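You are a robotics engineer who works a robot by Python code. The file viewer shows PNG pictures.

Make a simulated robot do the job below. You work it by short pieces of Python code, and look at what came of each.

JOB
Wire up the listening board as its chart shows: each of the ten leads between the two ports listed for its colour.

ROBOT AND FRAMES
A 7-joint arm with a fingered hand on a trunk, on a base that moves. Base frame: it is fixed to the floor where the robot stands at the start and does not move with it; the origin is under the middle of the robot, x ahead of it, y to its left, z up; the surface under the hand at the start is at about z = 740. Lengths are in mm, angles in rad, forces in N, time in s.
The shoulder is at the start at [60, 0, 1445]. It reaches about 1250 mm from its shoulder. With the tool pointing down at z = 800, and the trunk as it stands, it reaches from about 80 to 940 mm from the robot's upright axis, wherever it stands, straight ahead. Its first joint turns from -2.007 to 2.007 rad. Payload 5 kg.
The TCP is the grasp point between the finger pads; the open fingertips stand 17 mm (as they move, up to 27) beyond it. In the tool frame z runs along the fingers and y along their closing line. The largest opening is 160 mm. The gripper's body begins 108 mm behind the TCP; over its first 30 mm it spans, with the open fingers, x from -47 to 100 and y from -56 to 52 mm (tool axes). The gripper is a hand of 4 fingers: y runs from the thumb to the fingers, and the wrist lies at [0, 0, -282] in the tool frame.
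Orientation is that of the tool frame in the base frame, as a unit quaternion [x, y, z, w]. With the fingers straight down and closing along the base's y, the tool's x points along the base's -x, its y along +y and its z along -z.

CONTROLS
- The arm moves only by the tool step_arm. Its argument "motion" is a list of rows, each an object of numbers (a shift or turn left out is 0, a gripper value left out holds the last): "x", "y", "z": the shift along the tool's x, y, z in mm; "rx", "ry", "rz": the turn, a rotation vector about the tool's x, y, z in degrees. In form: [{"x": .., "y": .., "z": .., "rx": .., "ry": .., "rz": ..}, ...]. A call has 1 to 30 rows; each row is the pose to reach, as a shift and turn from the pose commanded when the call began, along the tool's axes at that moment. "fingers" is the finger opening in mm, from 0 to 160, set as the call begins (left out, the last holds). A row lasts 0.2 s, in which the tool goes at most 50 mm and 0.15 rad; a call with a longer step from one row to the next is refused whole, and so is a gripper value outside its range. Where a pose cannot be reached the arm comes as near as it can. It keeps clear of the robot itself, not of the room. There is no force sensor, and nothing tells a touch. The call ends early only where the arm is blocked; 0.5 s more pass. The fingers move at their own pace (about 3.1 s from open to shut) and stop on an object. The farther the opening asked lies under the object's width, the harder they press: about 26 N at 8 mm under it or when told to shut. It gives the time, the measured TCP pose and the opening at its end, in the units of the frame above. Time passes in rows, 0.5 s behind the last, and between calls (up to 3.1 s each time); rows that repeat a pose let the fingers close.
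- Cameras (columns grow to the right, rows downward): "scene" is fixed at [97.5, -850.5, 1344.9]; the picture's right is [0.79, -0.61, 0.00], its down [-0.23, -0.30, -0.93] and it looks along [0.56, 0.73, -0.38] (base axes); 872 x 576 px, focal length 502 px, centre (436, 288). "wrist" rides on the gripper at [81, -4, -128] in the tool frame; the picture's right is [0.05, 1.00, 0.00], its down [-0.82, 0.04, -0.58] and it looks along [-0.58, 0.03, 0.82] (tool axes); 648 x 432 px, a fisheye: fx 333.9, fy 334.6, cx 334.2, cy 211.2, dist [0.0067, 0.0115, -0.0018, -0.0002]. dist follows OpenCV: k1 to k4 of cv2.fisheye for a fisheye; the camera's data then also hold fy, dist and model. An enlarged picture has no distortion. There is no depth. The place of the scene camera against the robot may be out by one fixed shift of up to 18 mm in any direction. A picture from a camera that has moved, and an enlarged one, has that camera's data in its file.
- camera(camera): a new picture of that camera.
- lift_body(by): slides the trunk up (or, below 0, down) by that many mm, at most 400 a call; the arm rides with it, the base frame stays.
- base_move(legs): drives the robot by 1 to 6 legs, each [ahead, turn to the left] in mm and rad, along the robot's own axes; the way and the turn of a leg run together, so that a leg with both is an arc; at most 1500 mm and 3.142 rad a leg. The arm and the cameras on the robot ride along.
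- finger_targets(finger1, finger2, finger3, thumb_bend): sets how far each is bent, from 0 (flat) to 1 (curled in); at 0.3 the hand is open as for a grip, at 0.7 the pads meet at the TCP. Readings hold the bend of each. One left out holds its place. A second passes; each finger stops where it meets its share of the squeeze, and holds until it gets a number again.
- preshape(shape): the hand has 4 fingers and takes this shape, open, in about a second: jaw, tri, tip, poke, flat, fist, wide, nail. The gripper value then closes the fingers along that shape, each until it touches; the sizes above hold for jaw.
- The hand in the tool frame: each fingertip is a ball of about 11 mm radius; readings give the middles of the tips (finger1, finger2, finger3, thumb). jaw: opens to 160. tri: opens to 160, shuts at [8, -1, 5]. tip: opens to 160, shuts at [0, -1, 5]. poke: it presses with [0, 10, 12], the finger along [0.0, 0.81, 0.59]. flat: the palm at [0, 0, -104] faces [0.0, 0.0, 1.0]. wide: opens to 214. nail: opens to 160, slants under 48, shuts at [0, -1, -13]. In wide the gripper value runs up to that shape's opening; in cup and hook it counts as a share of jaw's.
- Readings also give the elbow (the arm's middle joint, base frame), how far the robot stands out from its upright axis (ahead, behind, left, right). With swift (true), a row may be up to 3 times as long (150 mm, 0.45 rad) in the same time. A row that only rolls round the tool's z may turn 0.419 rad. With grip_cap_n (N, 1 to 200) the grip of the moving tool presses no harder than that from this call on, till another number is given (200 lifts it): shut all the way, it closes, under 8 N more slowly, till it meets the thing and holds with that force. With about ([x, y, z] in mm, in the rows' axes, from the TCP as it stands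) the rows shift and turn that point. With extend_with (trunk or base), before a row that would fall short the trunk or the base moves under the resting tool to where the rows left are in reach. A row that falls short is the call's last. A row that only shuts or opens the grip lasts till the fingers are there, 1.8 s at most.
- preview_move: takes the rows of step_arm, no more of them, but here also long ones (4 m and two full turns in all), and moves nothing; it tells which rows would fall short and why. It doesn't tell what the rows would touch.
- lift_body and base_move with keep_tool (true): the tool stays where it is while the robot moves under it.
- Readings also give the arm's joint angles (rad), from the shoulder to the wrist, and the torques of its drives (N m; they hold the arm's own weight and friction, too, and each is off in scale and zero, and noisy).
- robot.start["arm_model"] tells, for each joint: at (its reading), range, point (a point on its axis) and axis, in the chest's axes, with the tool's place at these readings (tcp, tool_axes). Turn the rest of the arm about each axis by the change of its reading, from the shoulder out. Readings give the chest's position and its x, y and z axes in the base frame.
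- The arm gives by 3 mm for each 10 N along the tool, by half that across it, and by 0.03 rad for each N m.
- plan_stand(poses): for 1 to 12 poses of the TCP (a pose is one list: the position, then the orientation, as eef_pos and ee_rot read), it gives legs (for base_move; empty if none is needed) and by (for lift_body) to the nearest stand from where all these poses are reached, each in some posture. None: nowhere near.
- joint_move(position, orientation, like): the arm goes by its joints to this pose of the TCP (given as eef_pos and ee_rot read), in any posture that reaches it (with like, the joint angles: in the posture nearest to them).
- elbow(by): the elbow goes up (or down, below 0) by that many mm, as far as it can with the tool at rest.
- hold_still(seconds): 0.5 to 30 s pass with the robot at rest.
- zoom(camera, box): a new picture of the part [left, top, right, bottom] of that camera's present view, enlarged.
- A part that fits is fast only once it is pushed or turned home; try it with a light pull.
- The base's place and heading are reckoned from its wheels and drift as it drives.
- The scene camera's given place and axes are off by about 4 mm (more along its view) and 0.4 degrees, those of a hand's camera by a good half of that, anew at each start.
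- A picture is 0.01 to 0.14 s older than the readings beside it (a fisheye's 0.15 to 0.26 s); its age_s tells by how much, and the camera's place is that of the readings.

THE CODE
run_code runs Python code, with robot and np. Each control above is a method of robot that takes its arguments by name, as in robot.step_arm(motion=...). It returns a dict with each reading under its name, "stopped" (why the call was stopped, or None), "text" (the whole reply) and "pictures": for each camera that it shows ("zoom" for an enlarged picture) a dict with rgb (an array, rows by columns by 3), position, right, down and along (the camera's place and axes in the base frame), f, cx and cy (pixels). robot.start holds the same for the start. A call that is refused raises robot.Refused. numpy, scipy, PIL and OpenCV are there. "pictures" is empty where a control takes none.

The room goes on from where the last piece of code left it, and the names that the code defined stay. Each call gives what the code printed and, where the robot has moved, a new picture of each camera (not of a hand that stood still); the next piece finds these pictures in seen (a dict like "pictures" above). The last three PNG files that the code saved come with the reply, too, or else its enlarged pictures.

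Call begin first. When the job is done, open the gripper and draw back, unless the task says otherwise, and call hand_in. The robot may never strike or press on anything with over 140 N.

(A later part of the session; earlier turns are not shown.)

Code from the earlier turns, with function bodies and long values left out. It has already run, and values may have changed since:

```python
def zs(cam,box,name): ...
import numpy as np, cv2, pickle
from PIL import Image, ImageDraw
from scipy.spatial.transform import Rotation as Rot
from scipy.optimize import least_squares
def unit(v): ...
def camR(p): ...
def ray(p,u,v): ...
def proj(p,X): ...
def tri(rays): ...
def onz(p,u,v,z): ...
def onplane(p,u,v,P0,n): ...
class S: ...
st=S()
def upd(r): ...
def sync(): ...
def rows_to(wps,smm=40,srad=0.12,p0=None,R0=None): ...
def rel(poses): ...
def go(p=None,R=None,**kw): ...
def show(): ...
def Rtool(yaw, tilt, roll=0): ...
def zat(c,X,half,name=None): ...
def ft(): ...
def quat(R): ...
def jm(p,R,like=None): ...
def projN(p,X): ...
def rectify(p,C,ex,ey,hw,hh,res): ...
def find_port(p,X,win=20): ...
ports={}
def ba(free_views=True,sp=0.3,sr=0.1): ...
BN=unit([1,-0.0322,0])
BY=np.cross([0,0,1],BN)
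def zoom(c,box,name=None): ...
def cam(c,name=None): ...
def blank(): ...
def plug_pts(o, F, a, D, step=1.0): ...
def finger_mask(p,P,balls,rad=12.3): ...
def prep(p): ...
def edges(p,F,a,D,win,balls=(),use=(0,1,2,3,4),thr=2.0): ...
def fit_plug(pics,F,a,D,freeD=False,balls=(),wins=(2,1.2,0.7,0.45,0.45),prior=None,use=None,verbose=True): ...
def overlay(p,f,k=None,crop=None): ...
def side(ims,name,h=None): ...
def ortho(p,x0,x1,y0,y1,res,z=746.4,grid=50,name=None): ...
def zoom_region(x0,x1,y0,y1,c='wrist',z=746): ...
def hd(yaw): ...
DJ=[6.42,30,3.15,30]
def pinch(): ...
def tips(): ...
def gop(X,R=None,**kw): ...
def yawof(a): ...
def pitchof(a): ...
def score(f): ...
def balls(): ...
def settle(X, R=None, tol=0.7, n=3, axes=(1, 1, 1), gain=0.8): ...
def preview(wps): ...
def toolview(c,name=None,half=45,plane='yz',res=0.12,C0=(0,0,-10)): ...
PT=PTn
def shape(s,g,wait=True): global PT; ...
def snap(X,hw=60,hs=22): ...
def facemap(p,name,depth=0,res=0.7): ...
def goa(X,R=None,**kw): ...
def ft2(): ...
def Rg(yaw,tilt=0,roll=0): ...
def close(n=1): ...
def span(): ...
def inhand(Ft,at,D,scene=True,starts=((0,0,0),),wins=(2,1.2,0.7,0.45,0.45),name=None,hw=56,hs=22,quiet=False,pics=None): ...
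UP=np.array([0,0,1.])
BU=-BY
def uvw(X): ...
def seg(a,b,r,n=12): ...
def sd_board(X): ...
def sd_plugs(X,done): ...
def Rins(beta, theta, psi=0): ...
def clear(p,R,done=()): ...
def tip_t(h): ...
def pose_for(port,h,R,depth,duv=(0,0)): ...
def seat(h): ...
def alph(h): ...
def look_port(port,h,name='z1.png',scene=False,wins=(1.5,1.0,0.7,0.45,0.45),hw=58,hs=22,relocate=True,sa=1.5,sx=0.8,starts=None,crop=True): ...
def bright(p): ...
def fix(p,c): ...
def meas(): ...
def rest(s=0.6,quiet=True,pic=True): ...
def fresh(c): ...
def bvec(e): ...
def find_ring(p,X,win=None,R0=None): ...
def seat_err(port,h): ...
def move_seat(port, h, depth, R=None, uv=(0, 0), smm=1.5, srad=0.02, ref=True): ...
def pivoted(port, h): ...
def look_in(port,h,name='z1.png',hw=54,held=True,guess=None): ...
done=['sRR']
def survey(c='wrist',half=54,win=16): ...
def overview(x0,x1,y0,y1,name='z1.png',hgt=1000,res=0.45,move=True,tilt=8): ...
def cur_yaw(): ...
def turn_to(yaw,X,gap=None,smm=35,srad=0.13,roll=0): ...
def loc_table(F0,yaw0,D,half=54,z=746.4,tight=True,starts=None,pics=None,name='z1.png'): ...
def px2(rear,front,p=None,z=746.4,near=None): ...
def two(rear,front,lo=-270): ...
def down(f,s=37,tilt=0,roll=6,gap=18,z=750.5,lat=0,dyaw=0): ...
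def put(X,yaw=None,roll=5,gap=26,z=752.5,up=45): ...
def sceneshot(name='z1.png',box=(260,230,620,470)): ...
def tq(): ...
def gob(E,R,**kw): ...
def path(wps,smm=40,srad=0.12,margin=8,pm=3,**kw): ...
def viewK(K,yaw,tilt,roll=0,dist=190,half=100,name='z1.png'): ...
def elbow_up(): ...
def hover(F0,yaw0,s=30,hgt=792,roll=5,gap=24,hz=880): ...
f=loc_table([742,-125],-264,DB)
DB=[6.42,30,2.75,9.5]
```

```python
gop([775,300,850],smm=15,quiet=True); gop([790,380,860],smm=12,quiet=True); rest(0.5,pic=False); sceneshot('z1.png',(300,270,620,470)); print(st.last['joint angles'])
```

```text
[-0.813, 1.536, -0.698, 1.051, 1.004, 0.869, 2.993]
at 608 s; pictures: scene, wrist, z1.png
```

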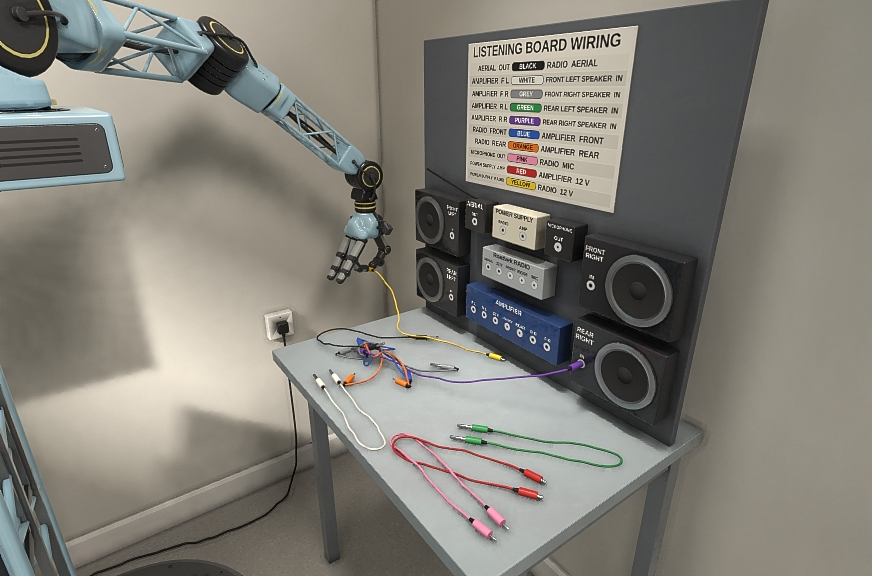

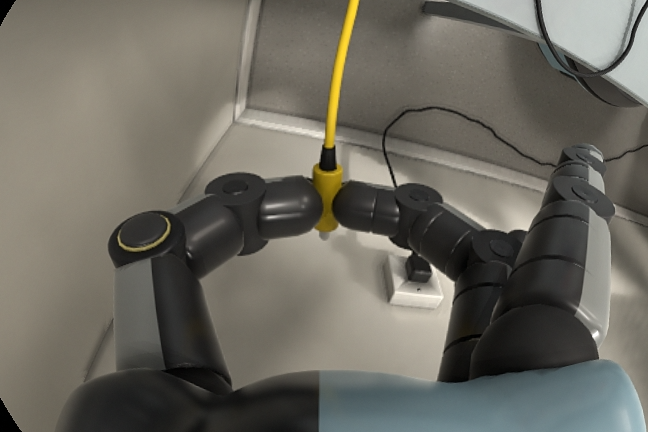

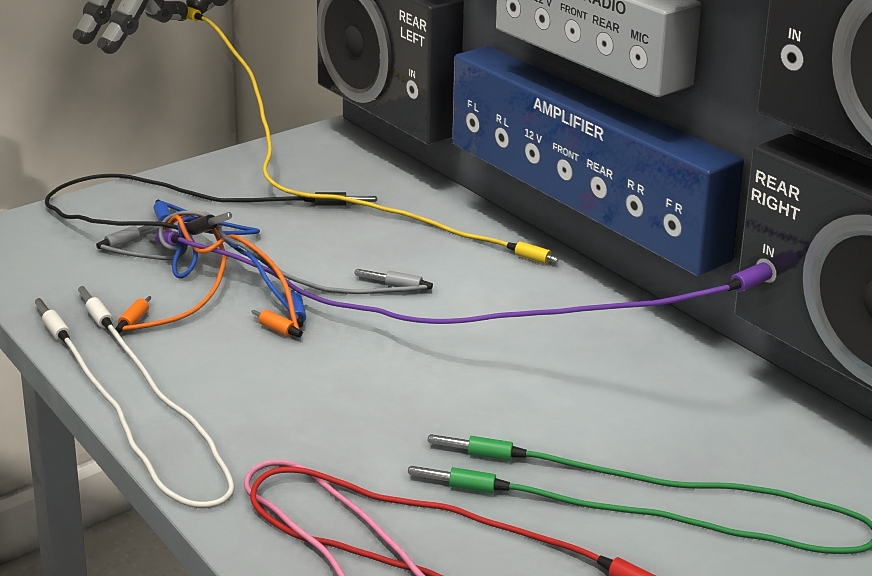

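```python
gop([825,370,960],Rg(-250,0,0),smm=15,quiet=True); gop([825,340,830],smm=15,quiet=True)
gop([770,240,790],Rg(-250,0,0),smm=10,quiet=True); put([755,205],yaw=-245,roll=3)
go(st.p+[-60,0,90],quiet=True); elbow_up()
def overview(x0,x1,y0,y1,name='z1.png',res=0.5,hgt=1020,move=True):
    if move:
        if pinch()[2]<880: go(st.p+[0,0,880-pinch()[2]],quiet=True)
        if pinch()[0]>665: go(st.p+[660-pinch()[0],0,0],quiet=True)
        turn_to(-180,[min((x0+x1)/2,660),(y0+y1)/2,hgt],gap=150)
        gop([(x0+x1)/2-10,(y0+y1)/2,hgt],Rg(-180,-30,0),quiet=True); rest(1.0)
    z=zoom_region(x0,x1,y0,y1); ortho(z,x0,x1,y0,y1,res,name=name); return z
oz=overview(480,880,-200,280)
```

```text
Traceback (most recent call last):
  File "code83", line 2, in <module>
    gop([825,370,960],Rg(-250,0,0),smm=15,quiet=True); gop([825,340,830],smm=15,quiet=True)
                                                       ~~~^^^^^^^^^^^^^^^^^^^^^^^^^^^^^^^^^
  File "code19", line 10, in gop
    return go(np.array(X,float)-R@PT,R,**kw)
  File "code74", line 8, in path
    if (c[0]<margin and c[0]<c0[0]-0.3) or (c[1]<pm and c[1]<c0[1]-0.3): raise RuntimeError('clearance %s at %s'%(c,q))
                                                                         ^^^^^^^^^^^^^^^^^^^^^^^^^^^^^^^^^^^^^^^^^^^^^^
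RuntimeError: clearance (np.float64(7.9677629375812025), np.float64(598.797254728788), np.float64(116.14285714285711), array([  85.,   -4., -134.])) at [824.53 348.4  855.14]
at 610 s; pictures: scene, wrist
```

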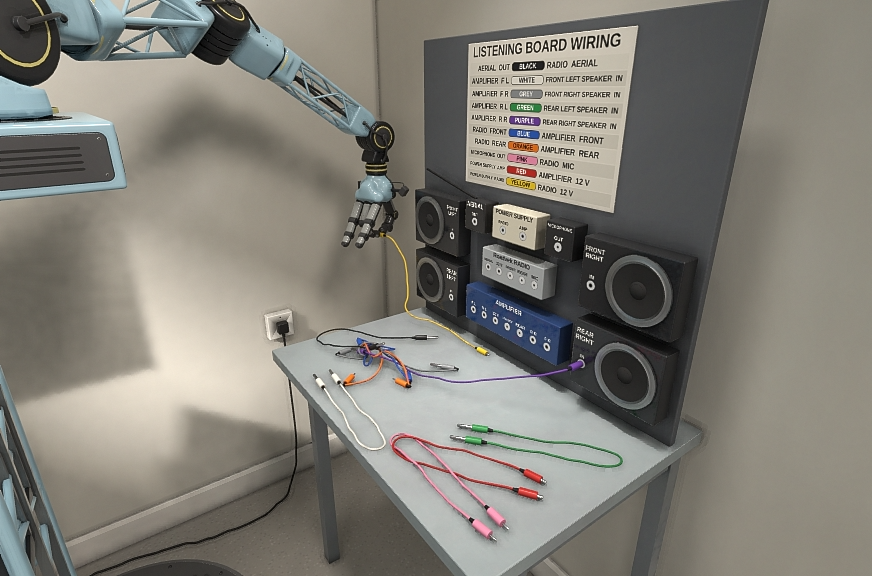

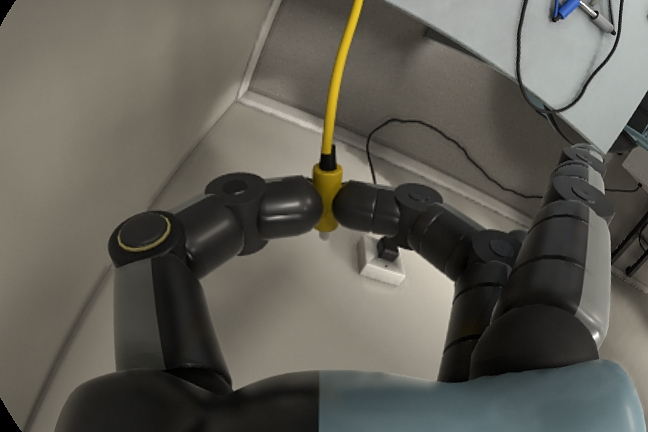

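```python
gop([805,330,900],Rg(-255,0,0),smm=15,quiet=True)
gop([770,250,810],Rg(-255,0,0),smm=10,quiet=True); put([755,205],yaw=-250,roll=3)
go(st.p+[-60,0,90],quiet=True); elbow_up()
def overview(x0,x1,y0,y1,name='z1.png',res=0.5,hgt=1020,move=True):
    if move:
        if pinch()[2]<880: go(st.p+[0,0,880-pinch()[2]],quiet=True)
        if pinch()[0]>665: go(st.p+[660-pinch()[0],0,0],quiet=True)
        turn_to(-180,[min((x0+x1)/2,660),(y0+y1)/2,hgt],gap=150)
        gop([(x0+x1)/2-10,(y0+y1)/2,hgt],Rg(-180,-30,0),quiet=True); rest(1.0)
    z=zoom_region(x0,x1,y0,y1); ortho(z,x0,x1,y0,y1,res,name=name); return z
oz=overview(480,880,-200,280)
```

```text
at 629 s; pictures: scene, wrist, z1.png
```

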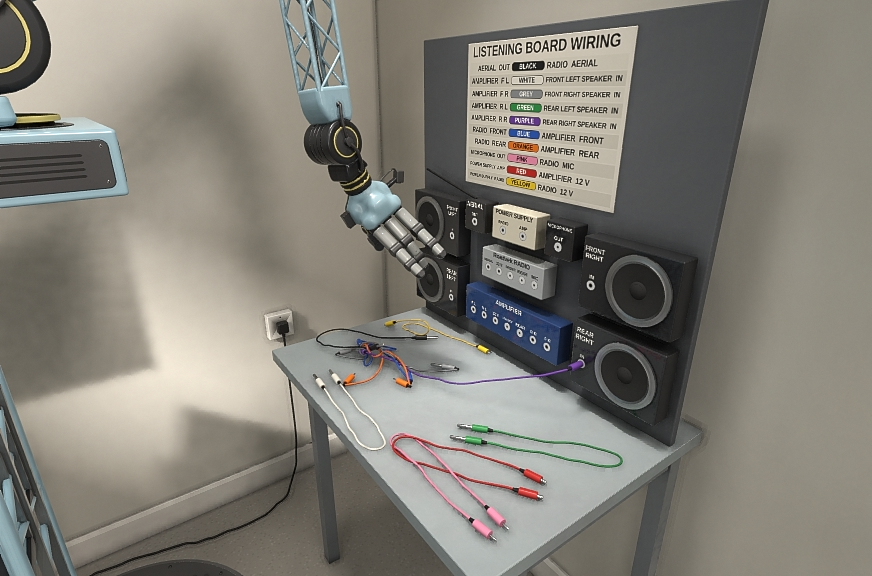

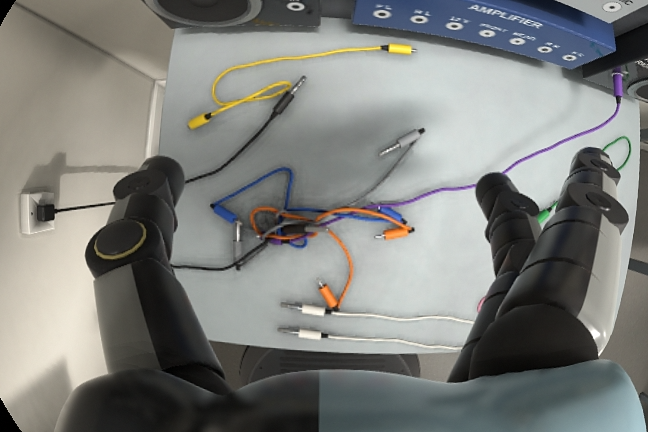

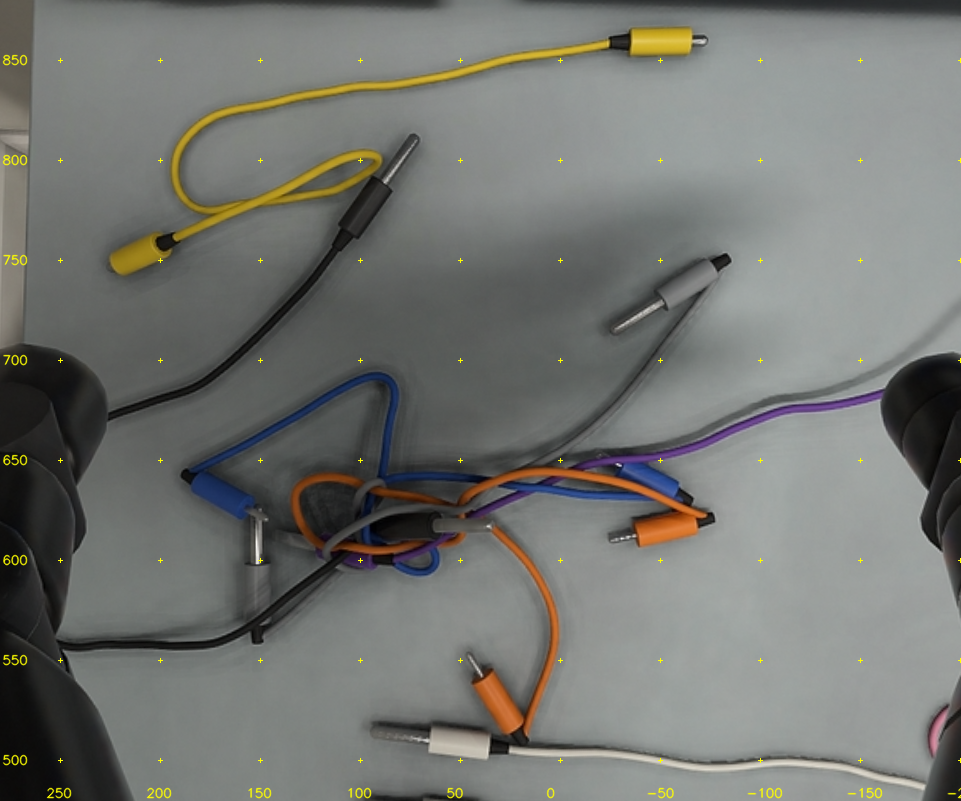

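```python
def swing(Bend,y0,y1,r=52,hy0=None,hy1=None,z=759.5,off=19):
    # push the plug round its boot end from heading y0 to y1
    sg=np.sign(y1-y0); Bend=np.array([Bend[0],Bend[1],z]); n=max(2,int(abs(y1-y0)/12))
    def P(y,o): return Bend+hd(y)*r-hd(y+sg*90)*o
    X=P(y0,off); 
    if st.last['shape']!='tip': shape('tip',None)
    hover(X,hy0,s=0,hgt=800,roll=0,gap=5)
    gop(X,smm=10,quiet=True); w=[]
    for i in range(n+1):
        R=Rg(hy0+(hy1-hy0)*i/n); w.append((P(y0+(y1-y0)*i/n,10)-R@PT,R))
    path(w,smm=7,srad=0.1,quiet=True); go(st.p-hd(y1+sg*90)*5+[0,0,45],smm=15,quiet=True); rest(0.6)
gop([660,-40,900],Rg(-160,0,0),quiet=True)
swing([750,-83],124,40,hy0=-146,hy1=-200)
go(st.p+[-20,0,50],fingers=60,quiet=True); rest(0.8)
ortho(zoom_region(680,850,-150,20),680,850,-150,20,0.3,grid=20,name='z1.png')
```

```text
q [0.195, 1.264, 0.152, 1.625, -0.517, 0.295, 1.326]
Traceback (most recent call last):
  File "code85", line 14, in <module>
    swing([750,-83],124,40,hy0=-146,hy1=-200)
    ~~~~~^^^^^^^^^^^^^^^^^^^^^^^^^^^^^^^^^^^^
  File "code85", line 12, in swing
    path(w,smm=7,srad=0.1,quiet=True); go(st.p-hd(y1+sg*90)*5+[0,0,45],smm=15,quiet=True); rest(0.6)
    ~~~~^^^^^^^^^^^^^^^^^^^^^^^^^^^^^
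  File "code74", line 8, in path
    if (c[0]<margin and c[0]<c0[0]-0.3) or (c[1]<pm and c[1]<c0[1]-0.3): raise RuntimeError('clearance %s at %s'%(c,q))
                                                                         ^^^^^^^^^^^^^^^^^^^^^^^^^^^^^^^^^^^^^^^^^^^^^^
RuntimeError: clearance (np.float64(6.466039212639242), np.float64(184.34836245378378), np.float64(25.5), array([  85.,   -4., -134.])) at [745.55 -30.79 764.5 ]
at 636 s; pictures: scene, wrist
```

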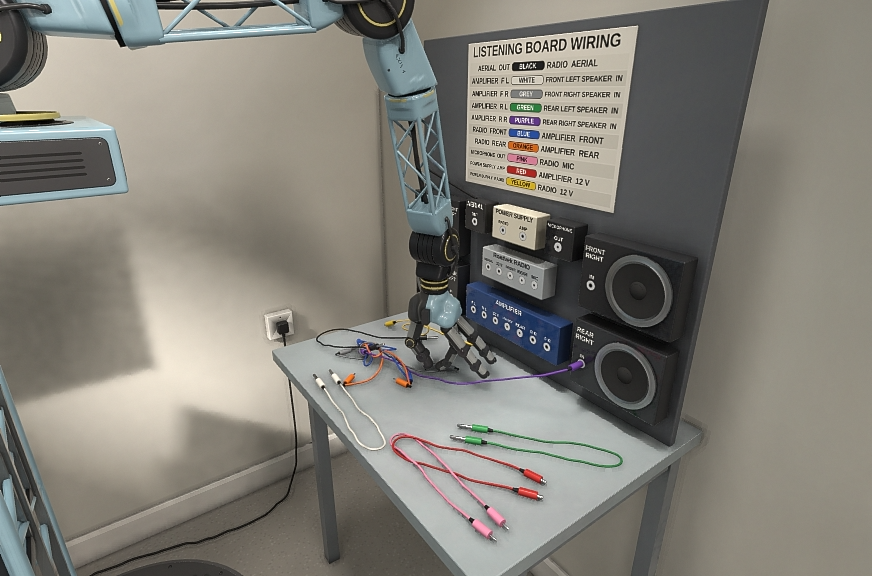

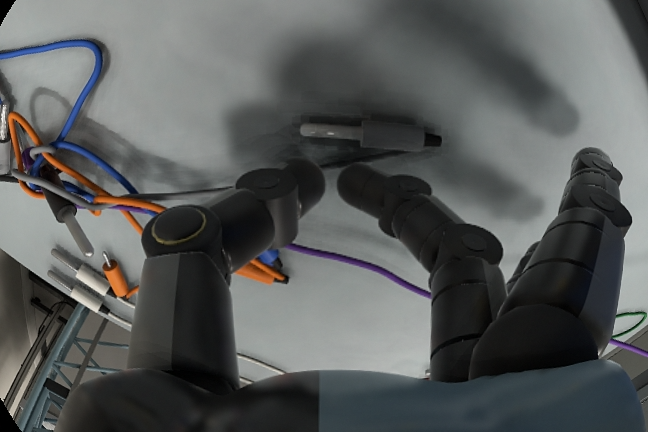

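```python
def arc(Bend,y0,y1,hy0,hy1,tilt,z,r=52):
    sg=np.sign(y1-y0); Bend=np.array([Bend[0],Bend[1],z]); n=max(2,int(abs(y1-y0)/12)); w=[]
    for i in range(n+1):
        y=y0+(y1-y0)*i/n; R=Rg(hy0+(hy1-hy0)*i/n,tilt); w.append((Bend+hd(y)*r-hd(y+sg*90)*10-R@PT,R))
    path(w,smm=7,srad=0.1,quiet=True); go(st.p-hd(y1+sg*90)*5+[0,0,45],smm=15,quiet=True); rest(0.6)
gop(st.p+st.R@PT,Rg(-146,-24),srad=0.1,quiet=True)
arc([750,-83],124,45,-146,-205,-24,758.5)
go(st.p+[-20,0,40],fingers=70,quiet=True); rest(0.8)
ortho(zoom_region(680,850,-150,20),680,850,-150,20,0.3,grid=20,name='z1.png')
```

```text
at 644 s; pictures: scene, wrist, z1.png
```

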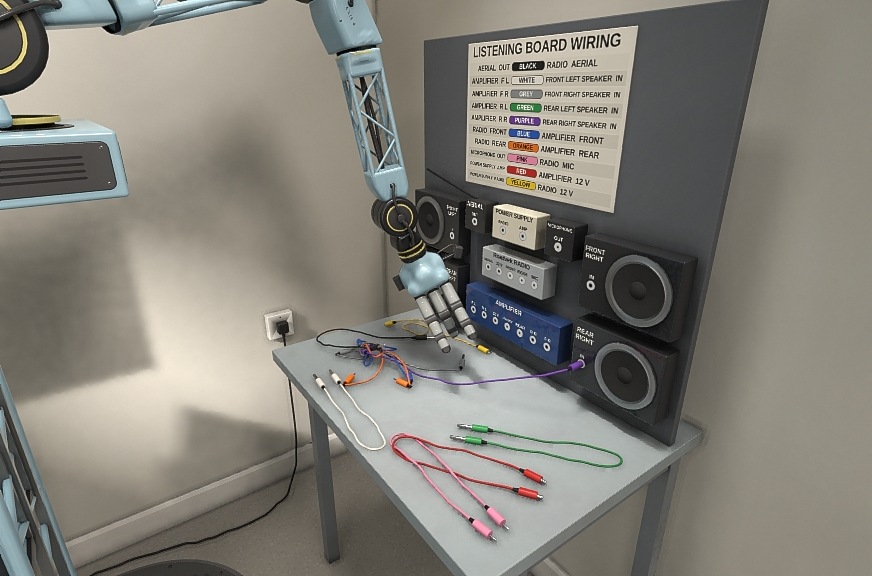

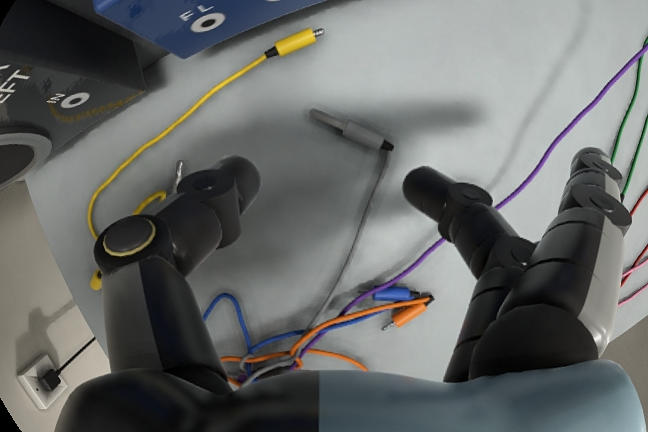

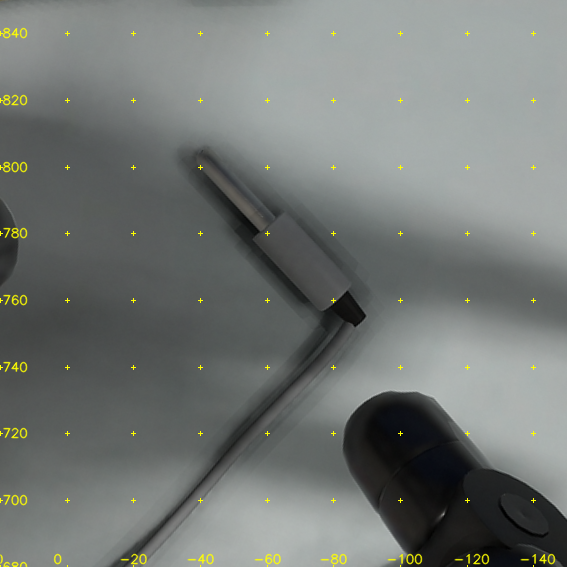

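```python
gop([660,-20,880],Rg(-180,0,0),fingers=5,quiet=True); turn_to(0,[660,-5,880])
gop([790,0,810],Rg(0,20,0),quiet=True); gop([790,0,757.5],smm=10,quiet=True)
path([(np.array(X)-st.R@PT,st.R) for X in ([793,-40,757.5],[797,-90,757.5])],smm=7,quiet=True)
go(st.p+[0,8,40],quiet=True); gop([735,-90,830],Rg(-10,0,0),quiet=True); shape('nail',24)
gop([745,-90,800],Rg(-20,0,5),quiet=True); rest(0.8)
ortho(zoom_region(700,850,-170,-20),700,850,-170,-20,0.3,grid=20,name='z1.png')
```

```text
at 668 s; pictures: scene, wrist, z1.png
```

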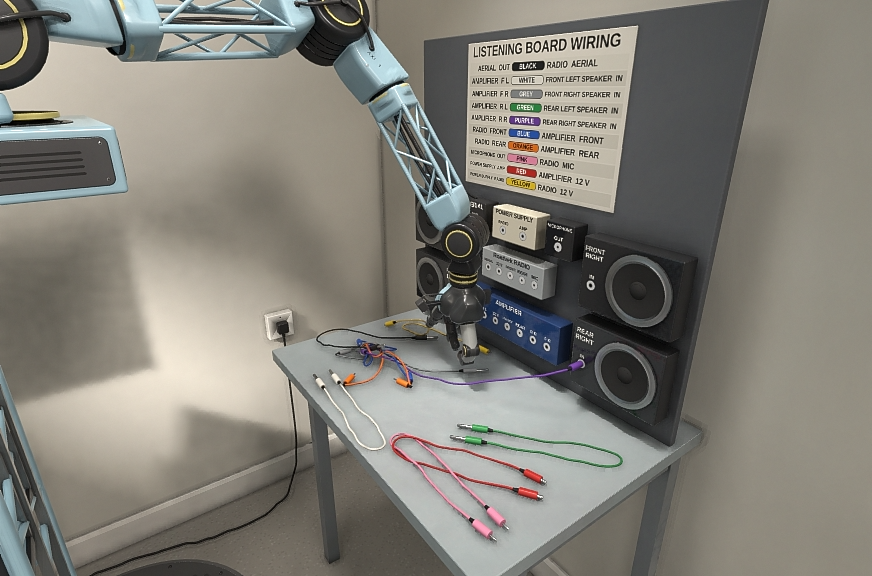

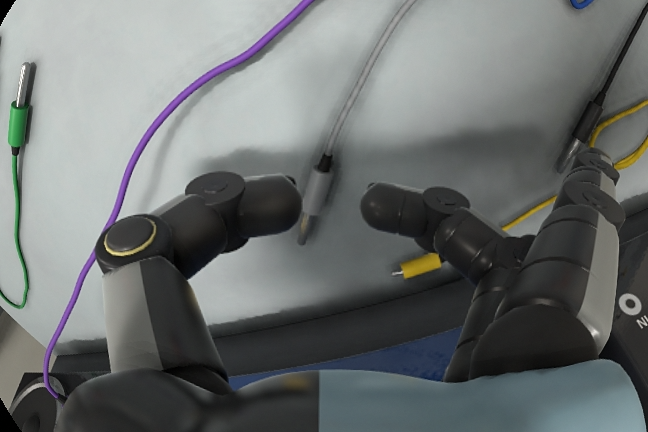

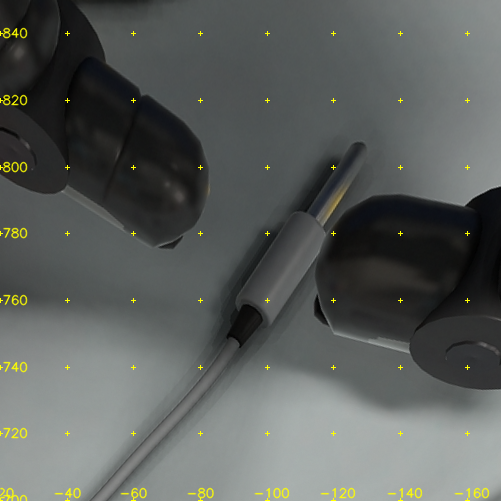

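```python
def fit_hand(D,B0=(0,-2,-4.6),s0=38.3,al=-8.3,name='z1.png',scene=True,hs=20):
    p,R=meas(); B0=np.array(B0,float); at0=np.array([-np.cos(np.radians(al)),0,np.sin(np.radians(al))])
    C=p+R@(B0+at0*(s0+(D[3]-22)/2)); fresh('wrist'); pics=[zat('wrist',C,54)]
    if scene: cam('scene'); pics.append(zat('scene',C,hs))
    def pr(F,a):
        g=dict(Ft=R.T@(F-p),at=R.T@a); B,s=seat(g); return [(B[2]-B0[2])/1.0,(B[1]-B0[1])/1.5,(s-s0)/2]
    best=None
    for dy,dz,ds in [(0,0,0),(3,0,0),(-3,0,0),(0,3,0),(0,-3,0),(0,0,2),(0,0,-2),(0,6,0)]:
        at=unit(at0+np.radians([0,dy,dz]))
        f=fit_plug(pics,p+R@(B0+at*(s0+ds)),R@at,D,balls=balls(),wins=(2,1.2,0.7,0.45),verbose=False,prior=pr)
        if best is None or score(f)>score(best): best=f
    f=best; f['Ft']=R.T@(f['F']-p); f['at']=R.T@f['a']; f['pics']=pics; B,s=seat(f)
    print('seat',B[1:],'s %.1f alpha %.1f side %.1f'%(s,alph(f),np.degrees(np.arcsin(f['at'][1]))),f['inl'],'span',span())
    if name: side([overlay(bright(p_),f,i) for i,p_ in enumerate(pics)],name,h=480)
    return f
def pick(f,s=37,roll=6,gap=18,lift=30,**kw):
    down(f,s=s,roll=roll,gap=gap,**kw); close(2)
    go(st.p+[0,0,lift],smm=8,quiet=True); rest(); print('span',span())
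f=loc_table(*two((756,-95.5),(781,-112)),DJ,name='z2.png')
pick(f)
turn_to(-55,[700,-130,800],smm=15); rest(0.8)
h=fit_hand(DJ)
```

```text
plug F [ 781.09 -112.1   746.41] yaw -33.5 pitch -0.2 [[45, 32, 11, 2, 5]]
Traceback (most recent call last):
  File "code88", line 18, in pick
    down(f,s=s,roll=roll,gap=gap,**kw); close(2)
    ~~~~^^^^^^^^^^^^^^^^^^^^^^^^^^^^^^
  File "code56", line 10, in down
    X[2]=max(pinch()[2],z+25); gop(X,R,fingers=gap,smm=30,quiet=True)
                               ~~~^^^^^^^^^^^^^^^^^^^^^^^^^^^^^^^^^^^
  File "code19", line 10, in gop
    return go(np.array(X,float)-R@PT,R,**kw)
  File "code74", line 8, in path
    if (c[0]<margin and c[0]<c0[0]-0.3) or (c[1]<pm and c[1]<c0[1]-0.3): raise RuntimeError('clearance %s at %s'%(c,q))
                                                                         ^^^^^^^^^^^^^^^^^^^^^^^^^^^^^^^^^^^^^^^^^^^^^^
RuntimeError: clearance (np.float64(7.837411435448232), np.float64(190.50750074800104), np.float64(48.65574703825246), array([-30., 125., -15.])) at [750.06 -89.89 789.24]
at 668 s; pictures: z2.png
```

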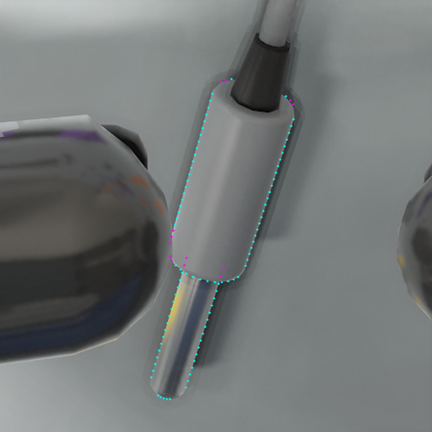

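```python
def down(f,s=37,tilt=0,roll=6,gap=18,z=750.5,lat=0,dyaw=0):
    a=unit([f['a'][0],f['a'][1],0]); X=f['F']-s*a+lat*np.cross([0,0,1],a); R=Rg(yawof(a)+dyaw,tilt,roll)
    X[2]=z+25; gop(X,R,fingers=gap,smm=25,quiet=True)
    X[2]=z+9; gop(X,R,smm=12,quiet=True); rest(0.5)
    e=X-pinch(); e[2]=0
    go(st.p+0.7*e-[0,0,9],smm=4,quiet=True); rest(0.5); X[2]=z; e=pinch()-X
    print('down err along %.1f left %.1f z %.1f'%(e@a,e@np.cross([0,0,1],a),e[2]),'tips z',tips()[:,2],'gap',st.last['finger_gap'])
    return X
def pick(f,s=37,roll=6,gap=18,lift=24,**kw):
    down(f,s=s,roll=roll,gap=gap,**kw); close(2)
    go(st.p+[0,0,lift],smm=8,quiet=True); rest(); print('span',span())
pick(f)
gop([700,-110,785],smm=15,quiet=True); turn_to(-55,[690,-130,805],smm=15); rest(0.8)
h=fit_hand(DJ)
```

```text
down err along -0.6 left -0.9 z 0.1 tips z [767.4  752.86 766.29 750.19] gap 18.1
closed gap 0.1 span 20.6 [  0.3   8.  -11.6] [  0.9 -12.6 -13.9]
span 20.6
seat [-2.22 -6.48] s 36.8 alpha -9.1 side 0.2 [[23, 29, 13, 0, 5], [20, 35, 1, 0, 2]] span 20.6
at 680 s; pictures: scene, wrist, z1.png
```

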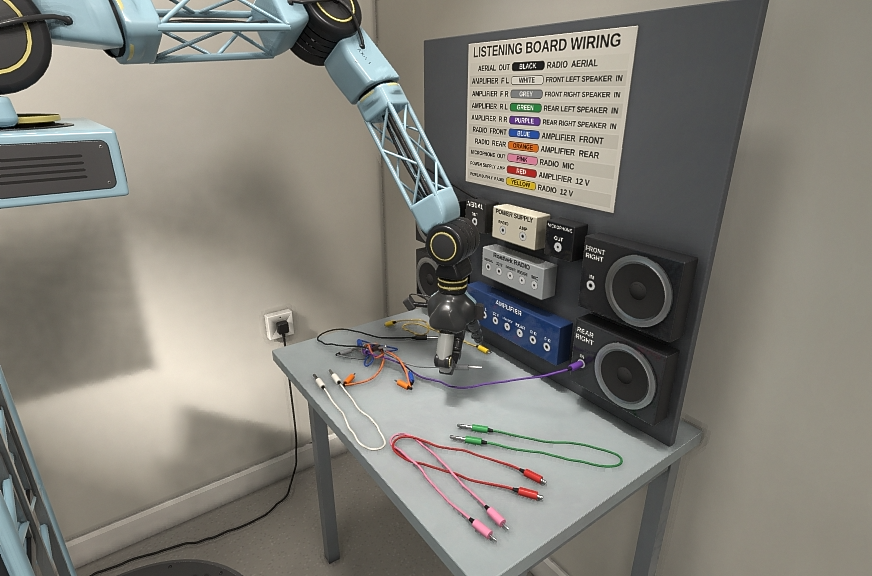

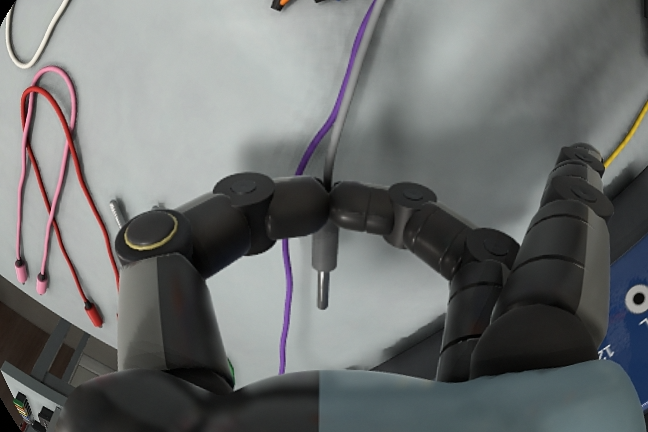

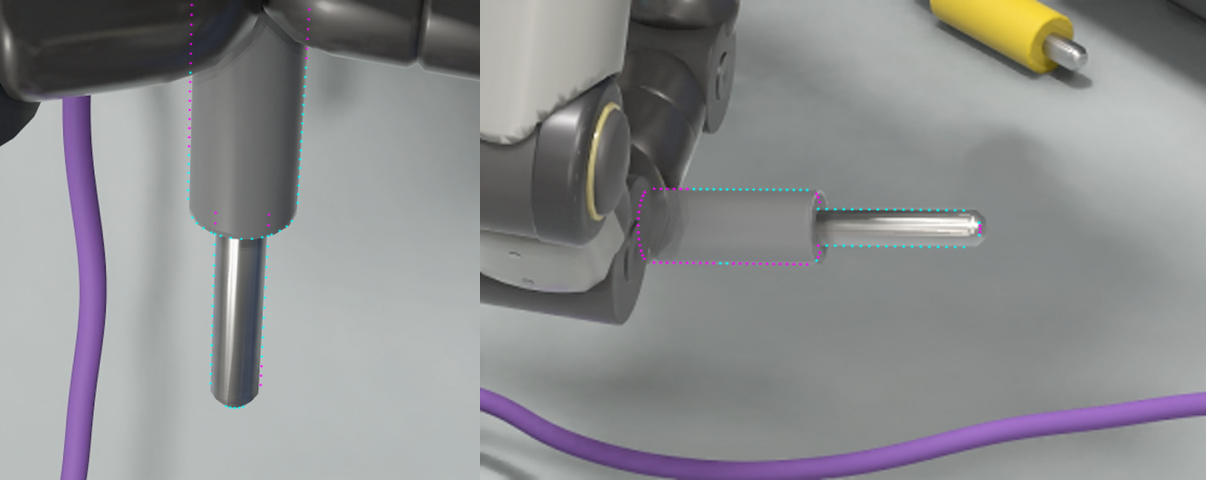

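```python
def refine_cam(maxz=4):
    b=fresh('wrist'); obs=[]; zl=[]
    for n,X in ports.items():
        if n in done: continue
        u,v=proj(b,X)
        if not(60<u<590 and 25<v<350): continue
        z=None
        for zz in zl:
            c_=projN(zz,[X+BY*a+[0,0,b_] for a in(-13,13) for b_ in(-13,13)])
            if c_.min()>0 and c_.max()<648: z=zz;break
        if z is None:
            if len(zl)>=maxz: continue
            z=zat('wrist',X,54); zl.append(z)
        d=find_ring(z,X)
        if d is None or d['inl']<85: continue
        obs.append((X,unit(d['P']-z['position']),d['dia'],np.linalg.norm(d['P']-z['position'])))
    o=b['position']
    def res(x):
        Q=Rot.from_rotvec(np.radians(x[3:])).as_matrix(); r=[np.cross(X-o-x[:3],Q@d)/0.06 for X,d,_,_ in obs]
        return np.r_[np.ravel(r),x[:3]/0.8,x[3:]/0.1]
    x=least_squares(res,np.zeros(6),loss='soft_l1').x
    print(len(obs),'rings; corr',x,'true dia',[round(di*np.linalg.norm(X-o-x[:3])/L,2) for X,d,di,L in obs])
    return x
gop([715,-170,900],Rg(-35,-5,-10),smm=15,quiet=True); rest(0.8)
x=refine_cam(5)
_fix=fix
def fixc(x):
    Q=Rot.from_rotvec(np.radians(x[3:])).as_matrix()
    def f_(p,c):
        p=_fix(p,c)
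        if c=='wrist':
            o=p['position'].copy(); p['position']=o+x[:3]
            for k in('right','down','along'): p[k]=Q@p[k]
            p['tR']=Q@p['tR']; p['tp']=o+x[:3]+Q@(p['tp']-o); st.m=(st.last['t'],p['tp'],p['tR'])
        return p
    return f_
fix=fixc(x); cam('wrist'); h=fit_hand(DJ); fix=_fix; cam('wrist')
```

```text
2 rings; corr [-0.7  -0.68 -0.05  0.03  0.03 -0.27] true dia [np.float64(17.84), np.float64(17.79)]
seat [-1.94 -3.91] s 38.8 alpha -10.4 side -1.7 [[31, 32, 13, 0, 4], [20, 36, 11, 0, 2]] span 20.6
at 683 s; pictures: scene, wrist, z1.png
```

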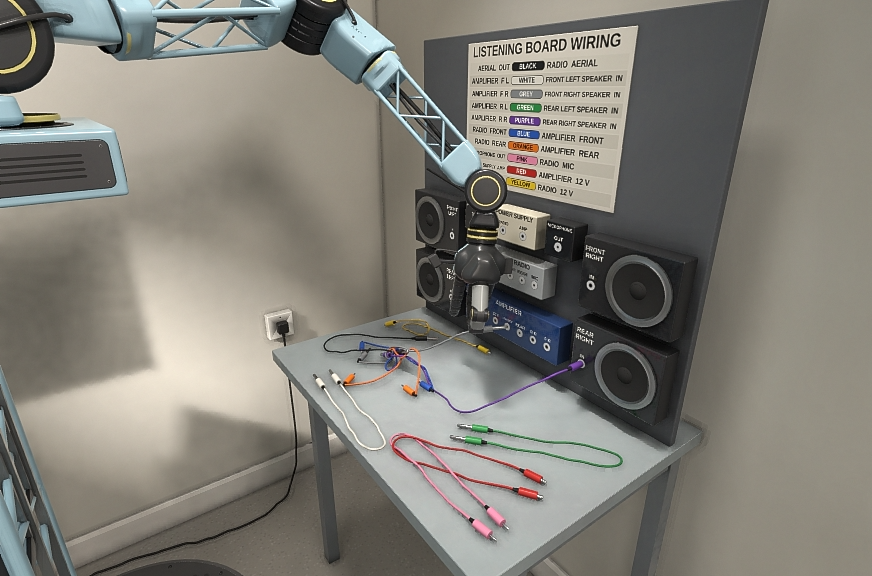

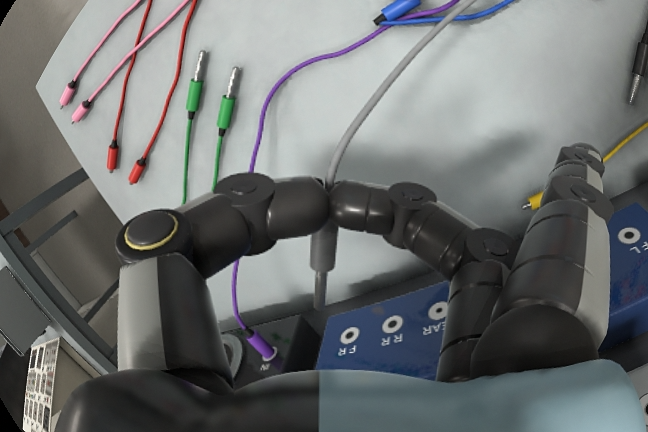

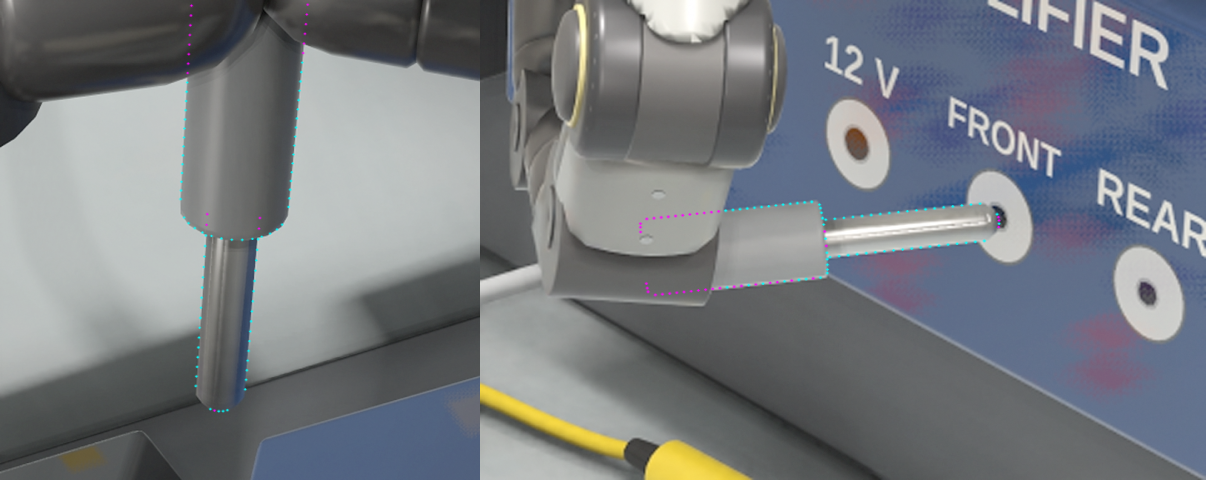

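```python
import inspect
names=['go','path','_path','gop','gob','pinch','hd','Rg','Rins','close','down','hover','pick','put','turn_to','two','px2','fit_hand','inhand','seat_err','move_seat','pivoted','overview','sceneshot','viewK','elbow_up','swing','arc','shape','snap','tq','jm','refine_cam','clear','toolview','ft','span','uvw','zat','rectify']
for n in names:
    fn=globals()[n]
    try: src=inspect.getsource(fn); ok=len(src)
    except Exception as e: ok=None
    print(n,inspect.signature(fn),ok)
```

```text
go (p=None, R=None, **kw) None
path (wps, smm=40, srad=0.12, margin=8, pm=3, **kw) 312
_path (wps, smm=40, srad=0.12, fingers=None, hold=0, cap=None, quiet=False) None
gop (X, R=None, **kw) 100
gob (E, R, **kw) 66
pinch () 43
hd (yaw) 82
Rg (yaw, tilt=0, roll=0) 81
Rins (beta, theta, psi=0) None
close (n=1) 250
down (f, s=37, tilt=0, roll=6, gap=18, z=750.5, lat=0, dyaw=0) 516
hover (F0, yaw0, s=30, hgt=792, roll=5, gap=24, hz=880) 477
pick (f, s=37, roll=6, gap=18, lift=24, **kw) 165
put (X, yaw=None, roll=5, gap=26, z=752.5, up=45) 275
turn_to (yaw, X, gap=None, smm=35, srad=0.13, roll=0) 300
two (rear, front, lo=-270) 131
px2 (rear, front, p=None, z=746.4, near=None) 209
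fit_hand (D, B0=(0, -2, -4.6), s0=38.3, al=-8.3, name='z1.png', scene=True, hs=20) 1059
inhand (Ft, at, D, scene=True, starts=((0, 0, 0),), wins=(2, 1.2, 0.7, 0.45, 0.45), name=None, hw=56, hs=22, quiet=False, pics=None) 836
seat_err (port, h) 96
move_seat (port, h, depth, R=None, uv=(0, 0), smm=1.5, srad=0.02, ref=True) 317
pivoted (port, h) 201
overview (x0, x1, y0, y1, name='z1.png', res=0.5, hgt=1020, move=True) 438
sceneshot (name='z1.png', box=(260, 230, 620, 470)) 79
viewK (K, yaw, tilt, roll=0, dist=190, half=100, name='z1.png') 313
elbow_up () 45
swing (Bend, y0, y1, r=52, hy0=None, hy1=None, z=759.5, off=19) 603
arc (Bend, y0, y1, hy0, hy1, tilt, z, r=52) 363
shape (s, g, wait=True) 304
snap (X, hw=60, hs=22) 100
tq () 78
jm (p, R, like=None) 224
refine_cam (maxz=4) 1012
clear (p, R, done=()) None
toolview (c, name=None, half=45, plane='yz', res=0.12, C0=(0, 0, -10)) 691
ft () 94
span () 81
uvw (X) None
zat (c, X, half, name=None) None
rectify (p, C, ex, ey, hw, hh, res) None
at 683 s; pictures: none, as the robot has not moved
```

```python
np.set_printoptions(precision=2,suppress=True,linewidth=170)
w=cam('wrist'); s=cam('scene'); Image.fromarray(w['rgb']).save('z1.png'); sceneshot('z2.png',(260,150,740,470)); show(); print(seat(h),alph(h),done)
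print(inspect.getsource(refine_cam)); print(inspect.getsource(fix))
```

```text
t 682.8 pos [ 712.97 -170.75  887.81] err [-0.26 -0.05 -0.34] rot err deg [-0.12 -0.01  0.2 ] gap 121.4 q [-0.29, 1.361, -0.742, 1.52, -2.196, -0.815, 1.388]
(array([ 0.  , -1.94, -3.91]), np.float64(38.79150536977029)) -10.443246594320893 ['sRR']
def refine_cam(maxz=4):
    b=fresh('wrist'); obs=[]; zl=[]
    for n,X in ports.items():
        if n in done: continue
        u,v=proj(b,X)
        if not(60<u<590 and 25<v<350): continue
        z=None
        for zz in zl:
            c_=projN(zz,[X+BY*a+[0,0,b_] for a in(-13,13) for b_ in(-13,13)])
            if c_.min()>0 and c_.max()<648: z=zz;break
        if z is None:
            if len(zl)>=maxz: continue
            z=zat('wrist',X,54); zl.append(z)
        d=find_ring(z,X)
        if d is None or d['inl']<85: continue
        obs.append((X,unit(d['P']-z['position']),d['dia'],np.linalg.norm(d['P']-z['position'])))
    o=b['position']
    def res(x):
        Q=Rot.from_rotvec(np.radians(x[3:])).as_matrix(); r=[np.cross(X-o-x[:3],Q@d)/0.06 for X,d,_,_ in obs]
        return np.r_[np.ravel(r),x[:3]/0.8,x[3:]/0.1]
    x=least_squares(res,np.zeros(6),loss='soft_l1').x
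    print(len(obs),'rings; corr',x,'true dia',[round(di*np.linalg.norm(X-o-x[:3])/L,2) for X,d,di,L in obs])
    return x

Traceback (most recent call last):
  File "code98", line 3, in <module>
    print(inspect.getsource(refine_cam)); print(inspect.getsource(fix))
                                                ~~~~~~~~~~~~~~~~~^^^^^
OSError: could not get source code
at 683 s; pictures: z1.png, z2.png
```

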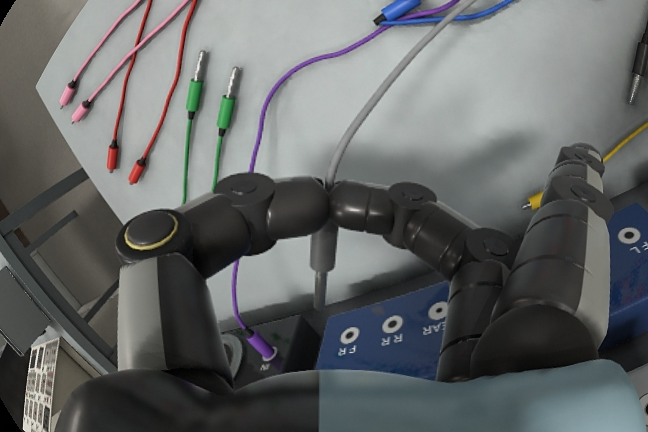

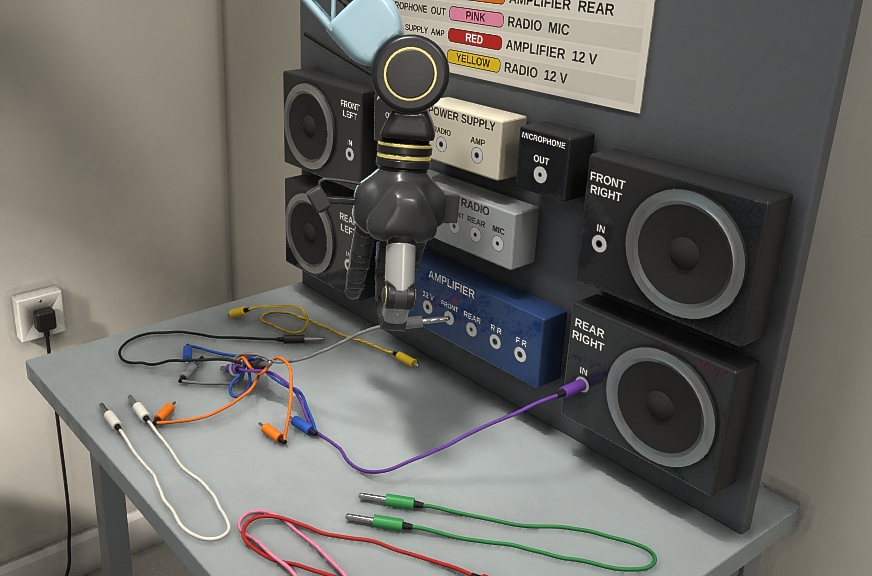

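```python
def pose_seat(port,h,R,depth,uv=(0,0)):
    B,s=seat(h); return ports[port]+BU*uv[0]+UP*uv[1]-BN*(s+h['D'][3]-depth)-R@B
def min_theta(port,h,beta,depth,psi=3,mb=2.0,mp=1.0):
    for th in np.arange(-12,30,1.):
        R=Rins(beta,th,psi); c=clear(pose_seat(port,h,R,depth),R,done)
        if c[0]>=mb and c[1]>=mp: return th,np.round(c[:3],1)
    return None
for beta in (0,-15,-30,15):
    print(beta,[ (d,min_theta('aFR',h,beta,d)) for d in (0,8,20,30)])
am=robot.start['arm_model']; print([j['range'] for j in am['joints']] if 'joints' in am else am)
```

```text
0 [(0, (np.float64(0.0), array([ 5.5, 37.3, 99. ]))), (8, (np.float64(1.0), array([ 2.4, 34.5, 99. ]))), (20, (np.float64(4.0), array([ 4.8, 32.3, 99. ]))), (30, (np.float64(6.0), array([ 3.5, 31.9, 97.7])))]
-15 [(0, (np.float64(0.0), array([ 3.6, 47.7, 67.9]))), (8, (np.float64(3.0), array([ 2.2, 45.5, 66.9]))), (20, (np.float64(9.0), array([ 3.7, 43.5, 63.1]))), (30, (np.float64(13.0), array([ 3. , 43. , 60.5])))]
-30 [(0, (np.float64(0.0), array([ 3.6, 57.2, 35.9]))), (8, (np.float64(3.0), array([ 2.2, 55.2, 35.8]))), (20, (np.float64(9.0), array([ 3.7, 53.5, 32.4]))), (30, (np.float64(13.0), array([ 3. , 53.1, 30.1])))]
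15 [(0, (np.float64(0.0), array([ 5.7, 21.2, 92.7]))), (8, (np.float64(1.0), array([ 2.6, 17.7, 92.7]))), (20, (np.float64(4.0), array([ 5. , 14.7, 92.7]))), (30, (np.float64(6.0), array([ 2.3, 14. , 92.8])))]
{'at': [0.14957, 0.33231, -0.07976, 1.95407, 0.03508, 0.85661, -1.81881], 'range': [[-1.95477, 1.95477], [-0.31416, 2.70526], [-2.56563, 2.56563], [0.03491, 2.56563], [-2.86234, 2.86234], [-2.00713, 2.00713], [-3.00197, 3.00197]], 'point': [[59.9, -0.1, -99.9], [59.9, -0.1, 0.1], [108.2, -7.3, 141.7], [260.6, -33.8, 457.9], [396.4, -66.6, 394.0], [626.0, -124.7, 188.8], [626.0, -124.6, 118.8]], 'axis': [[0.0001, 0.0, -1.0], [0.1491, 0.9888, 0.0001], [0.3225, -0.0487, 0.9453], [0.2231, 0.9744, -0.0259], [0.7326, -0.1852, -0.655], [0.2455, 0.9694, 0.0005], [0.0002, 0.0005, -1.0]], 'slides': [False, False, False, False, False, False, False], 'tcp': [626.1, -124.5, -93.0], 'tool_axes': [[-1.0, 0.0, -0.0002], [0.0, 1.0, 0.0005], [0.0002, 0.0005, -1.0]]}
at 683 s; pictures: none, as the robot has not moved
```

```python
port='aFR'; R=Rins(0,0,3); p=pose_for(port,h,R,-60); print(p, clear(p,R,done))
print(preview([(p,R)])[:400])
go(p,R,smm=15,srad=0.08); rest(); tq()
h=look_port(port,h); sceneshot('z2.png',(260,200,700,470))
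```

```text
[ 722.39 -245.94  825.57] (np.float64(63.6600563032529), np.float64(72.49708388187503), np.float64(86.56803077836446), array([   0.,    0., -282.]))
every row is in reach
fingertips at the last pose, as now bent (base frame): [[690.0, -127.0, 837.0], [722.0, -239.0, 838.0], [750.0, -122.0, 840.0], [723.0, -260.0, 840.0]]
t 685.0 pos [ 721.8 -245.7  825.5] err [-0.59  0.24 -0.07] rot err deg [ 0.11  0.23 -0.12] gap 121.4 q [0.037, 1.335, -0.463, 1.482, -2.192, -0.564, 0.531]
[-0.71, -46.55, -7.07, -5.81, -0.27, 0.01, -0.27] defl [ 0.01 -0.16 -0.33] span 20.6
ring 17.71/86 tip-port u,v,w [  0.95  -2.41 -59.13] axis u,v deg [-0.52  9.72] | seat [-2.06 -3.9 ] s 38.9 alpha -9.8 side -2.2 shift [-0.24 -1.29  0.61] [[11, 19, 9, 0, 5]] span 20.6
at 687 s; pictures: scene, wrist, z1.png, z2.png
```

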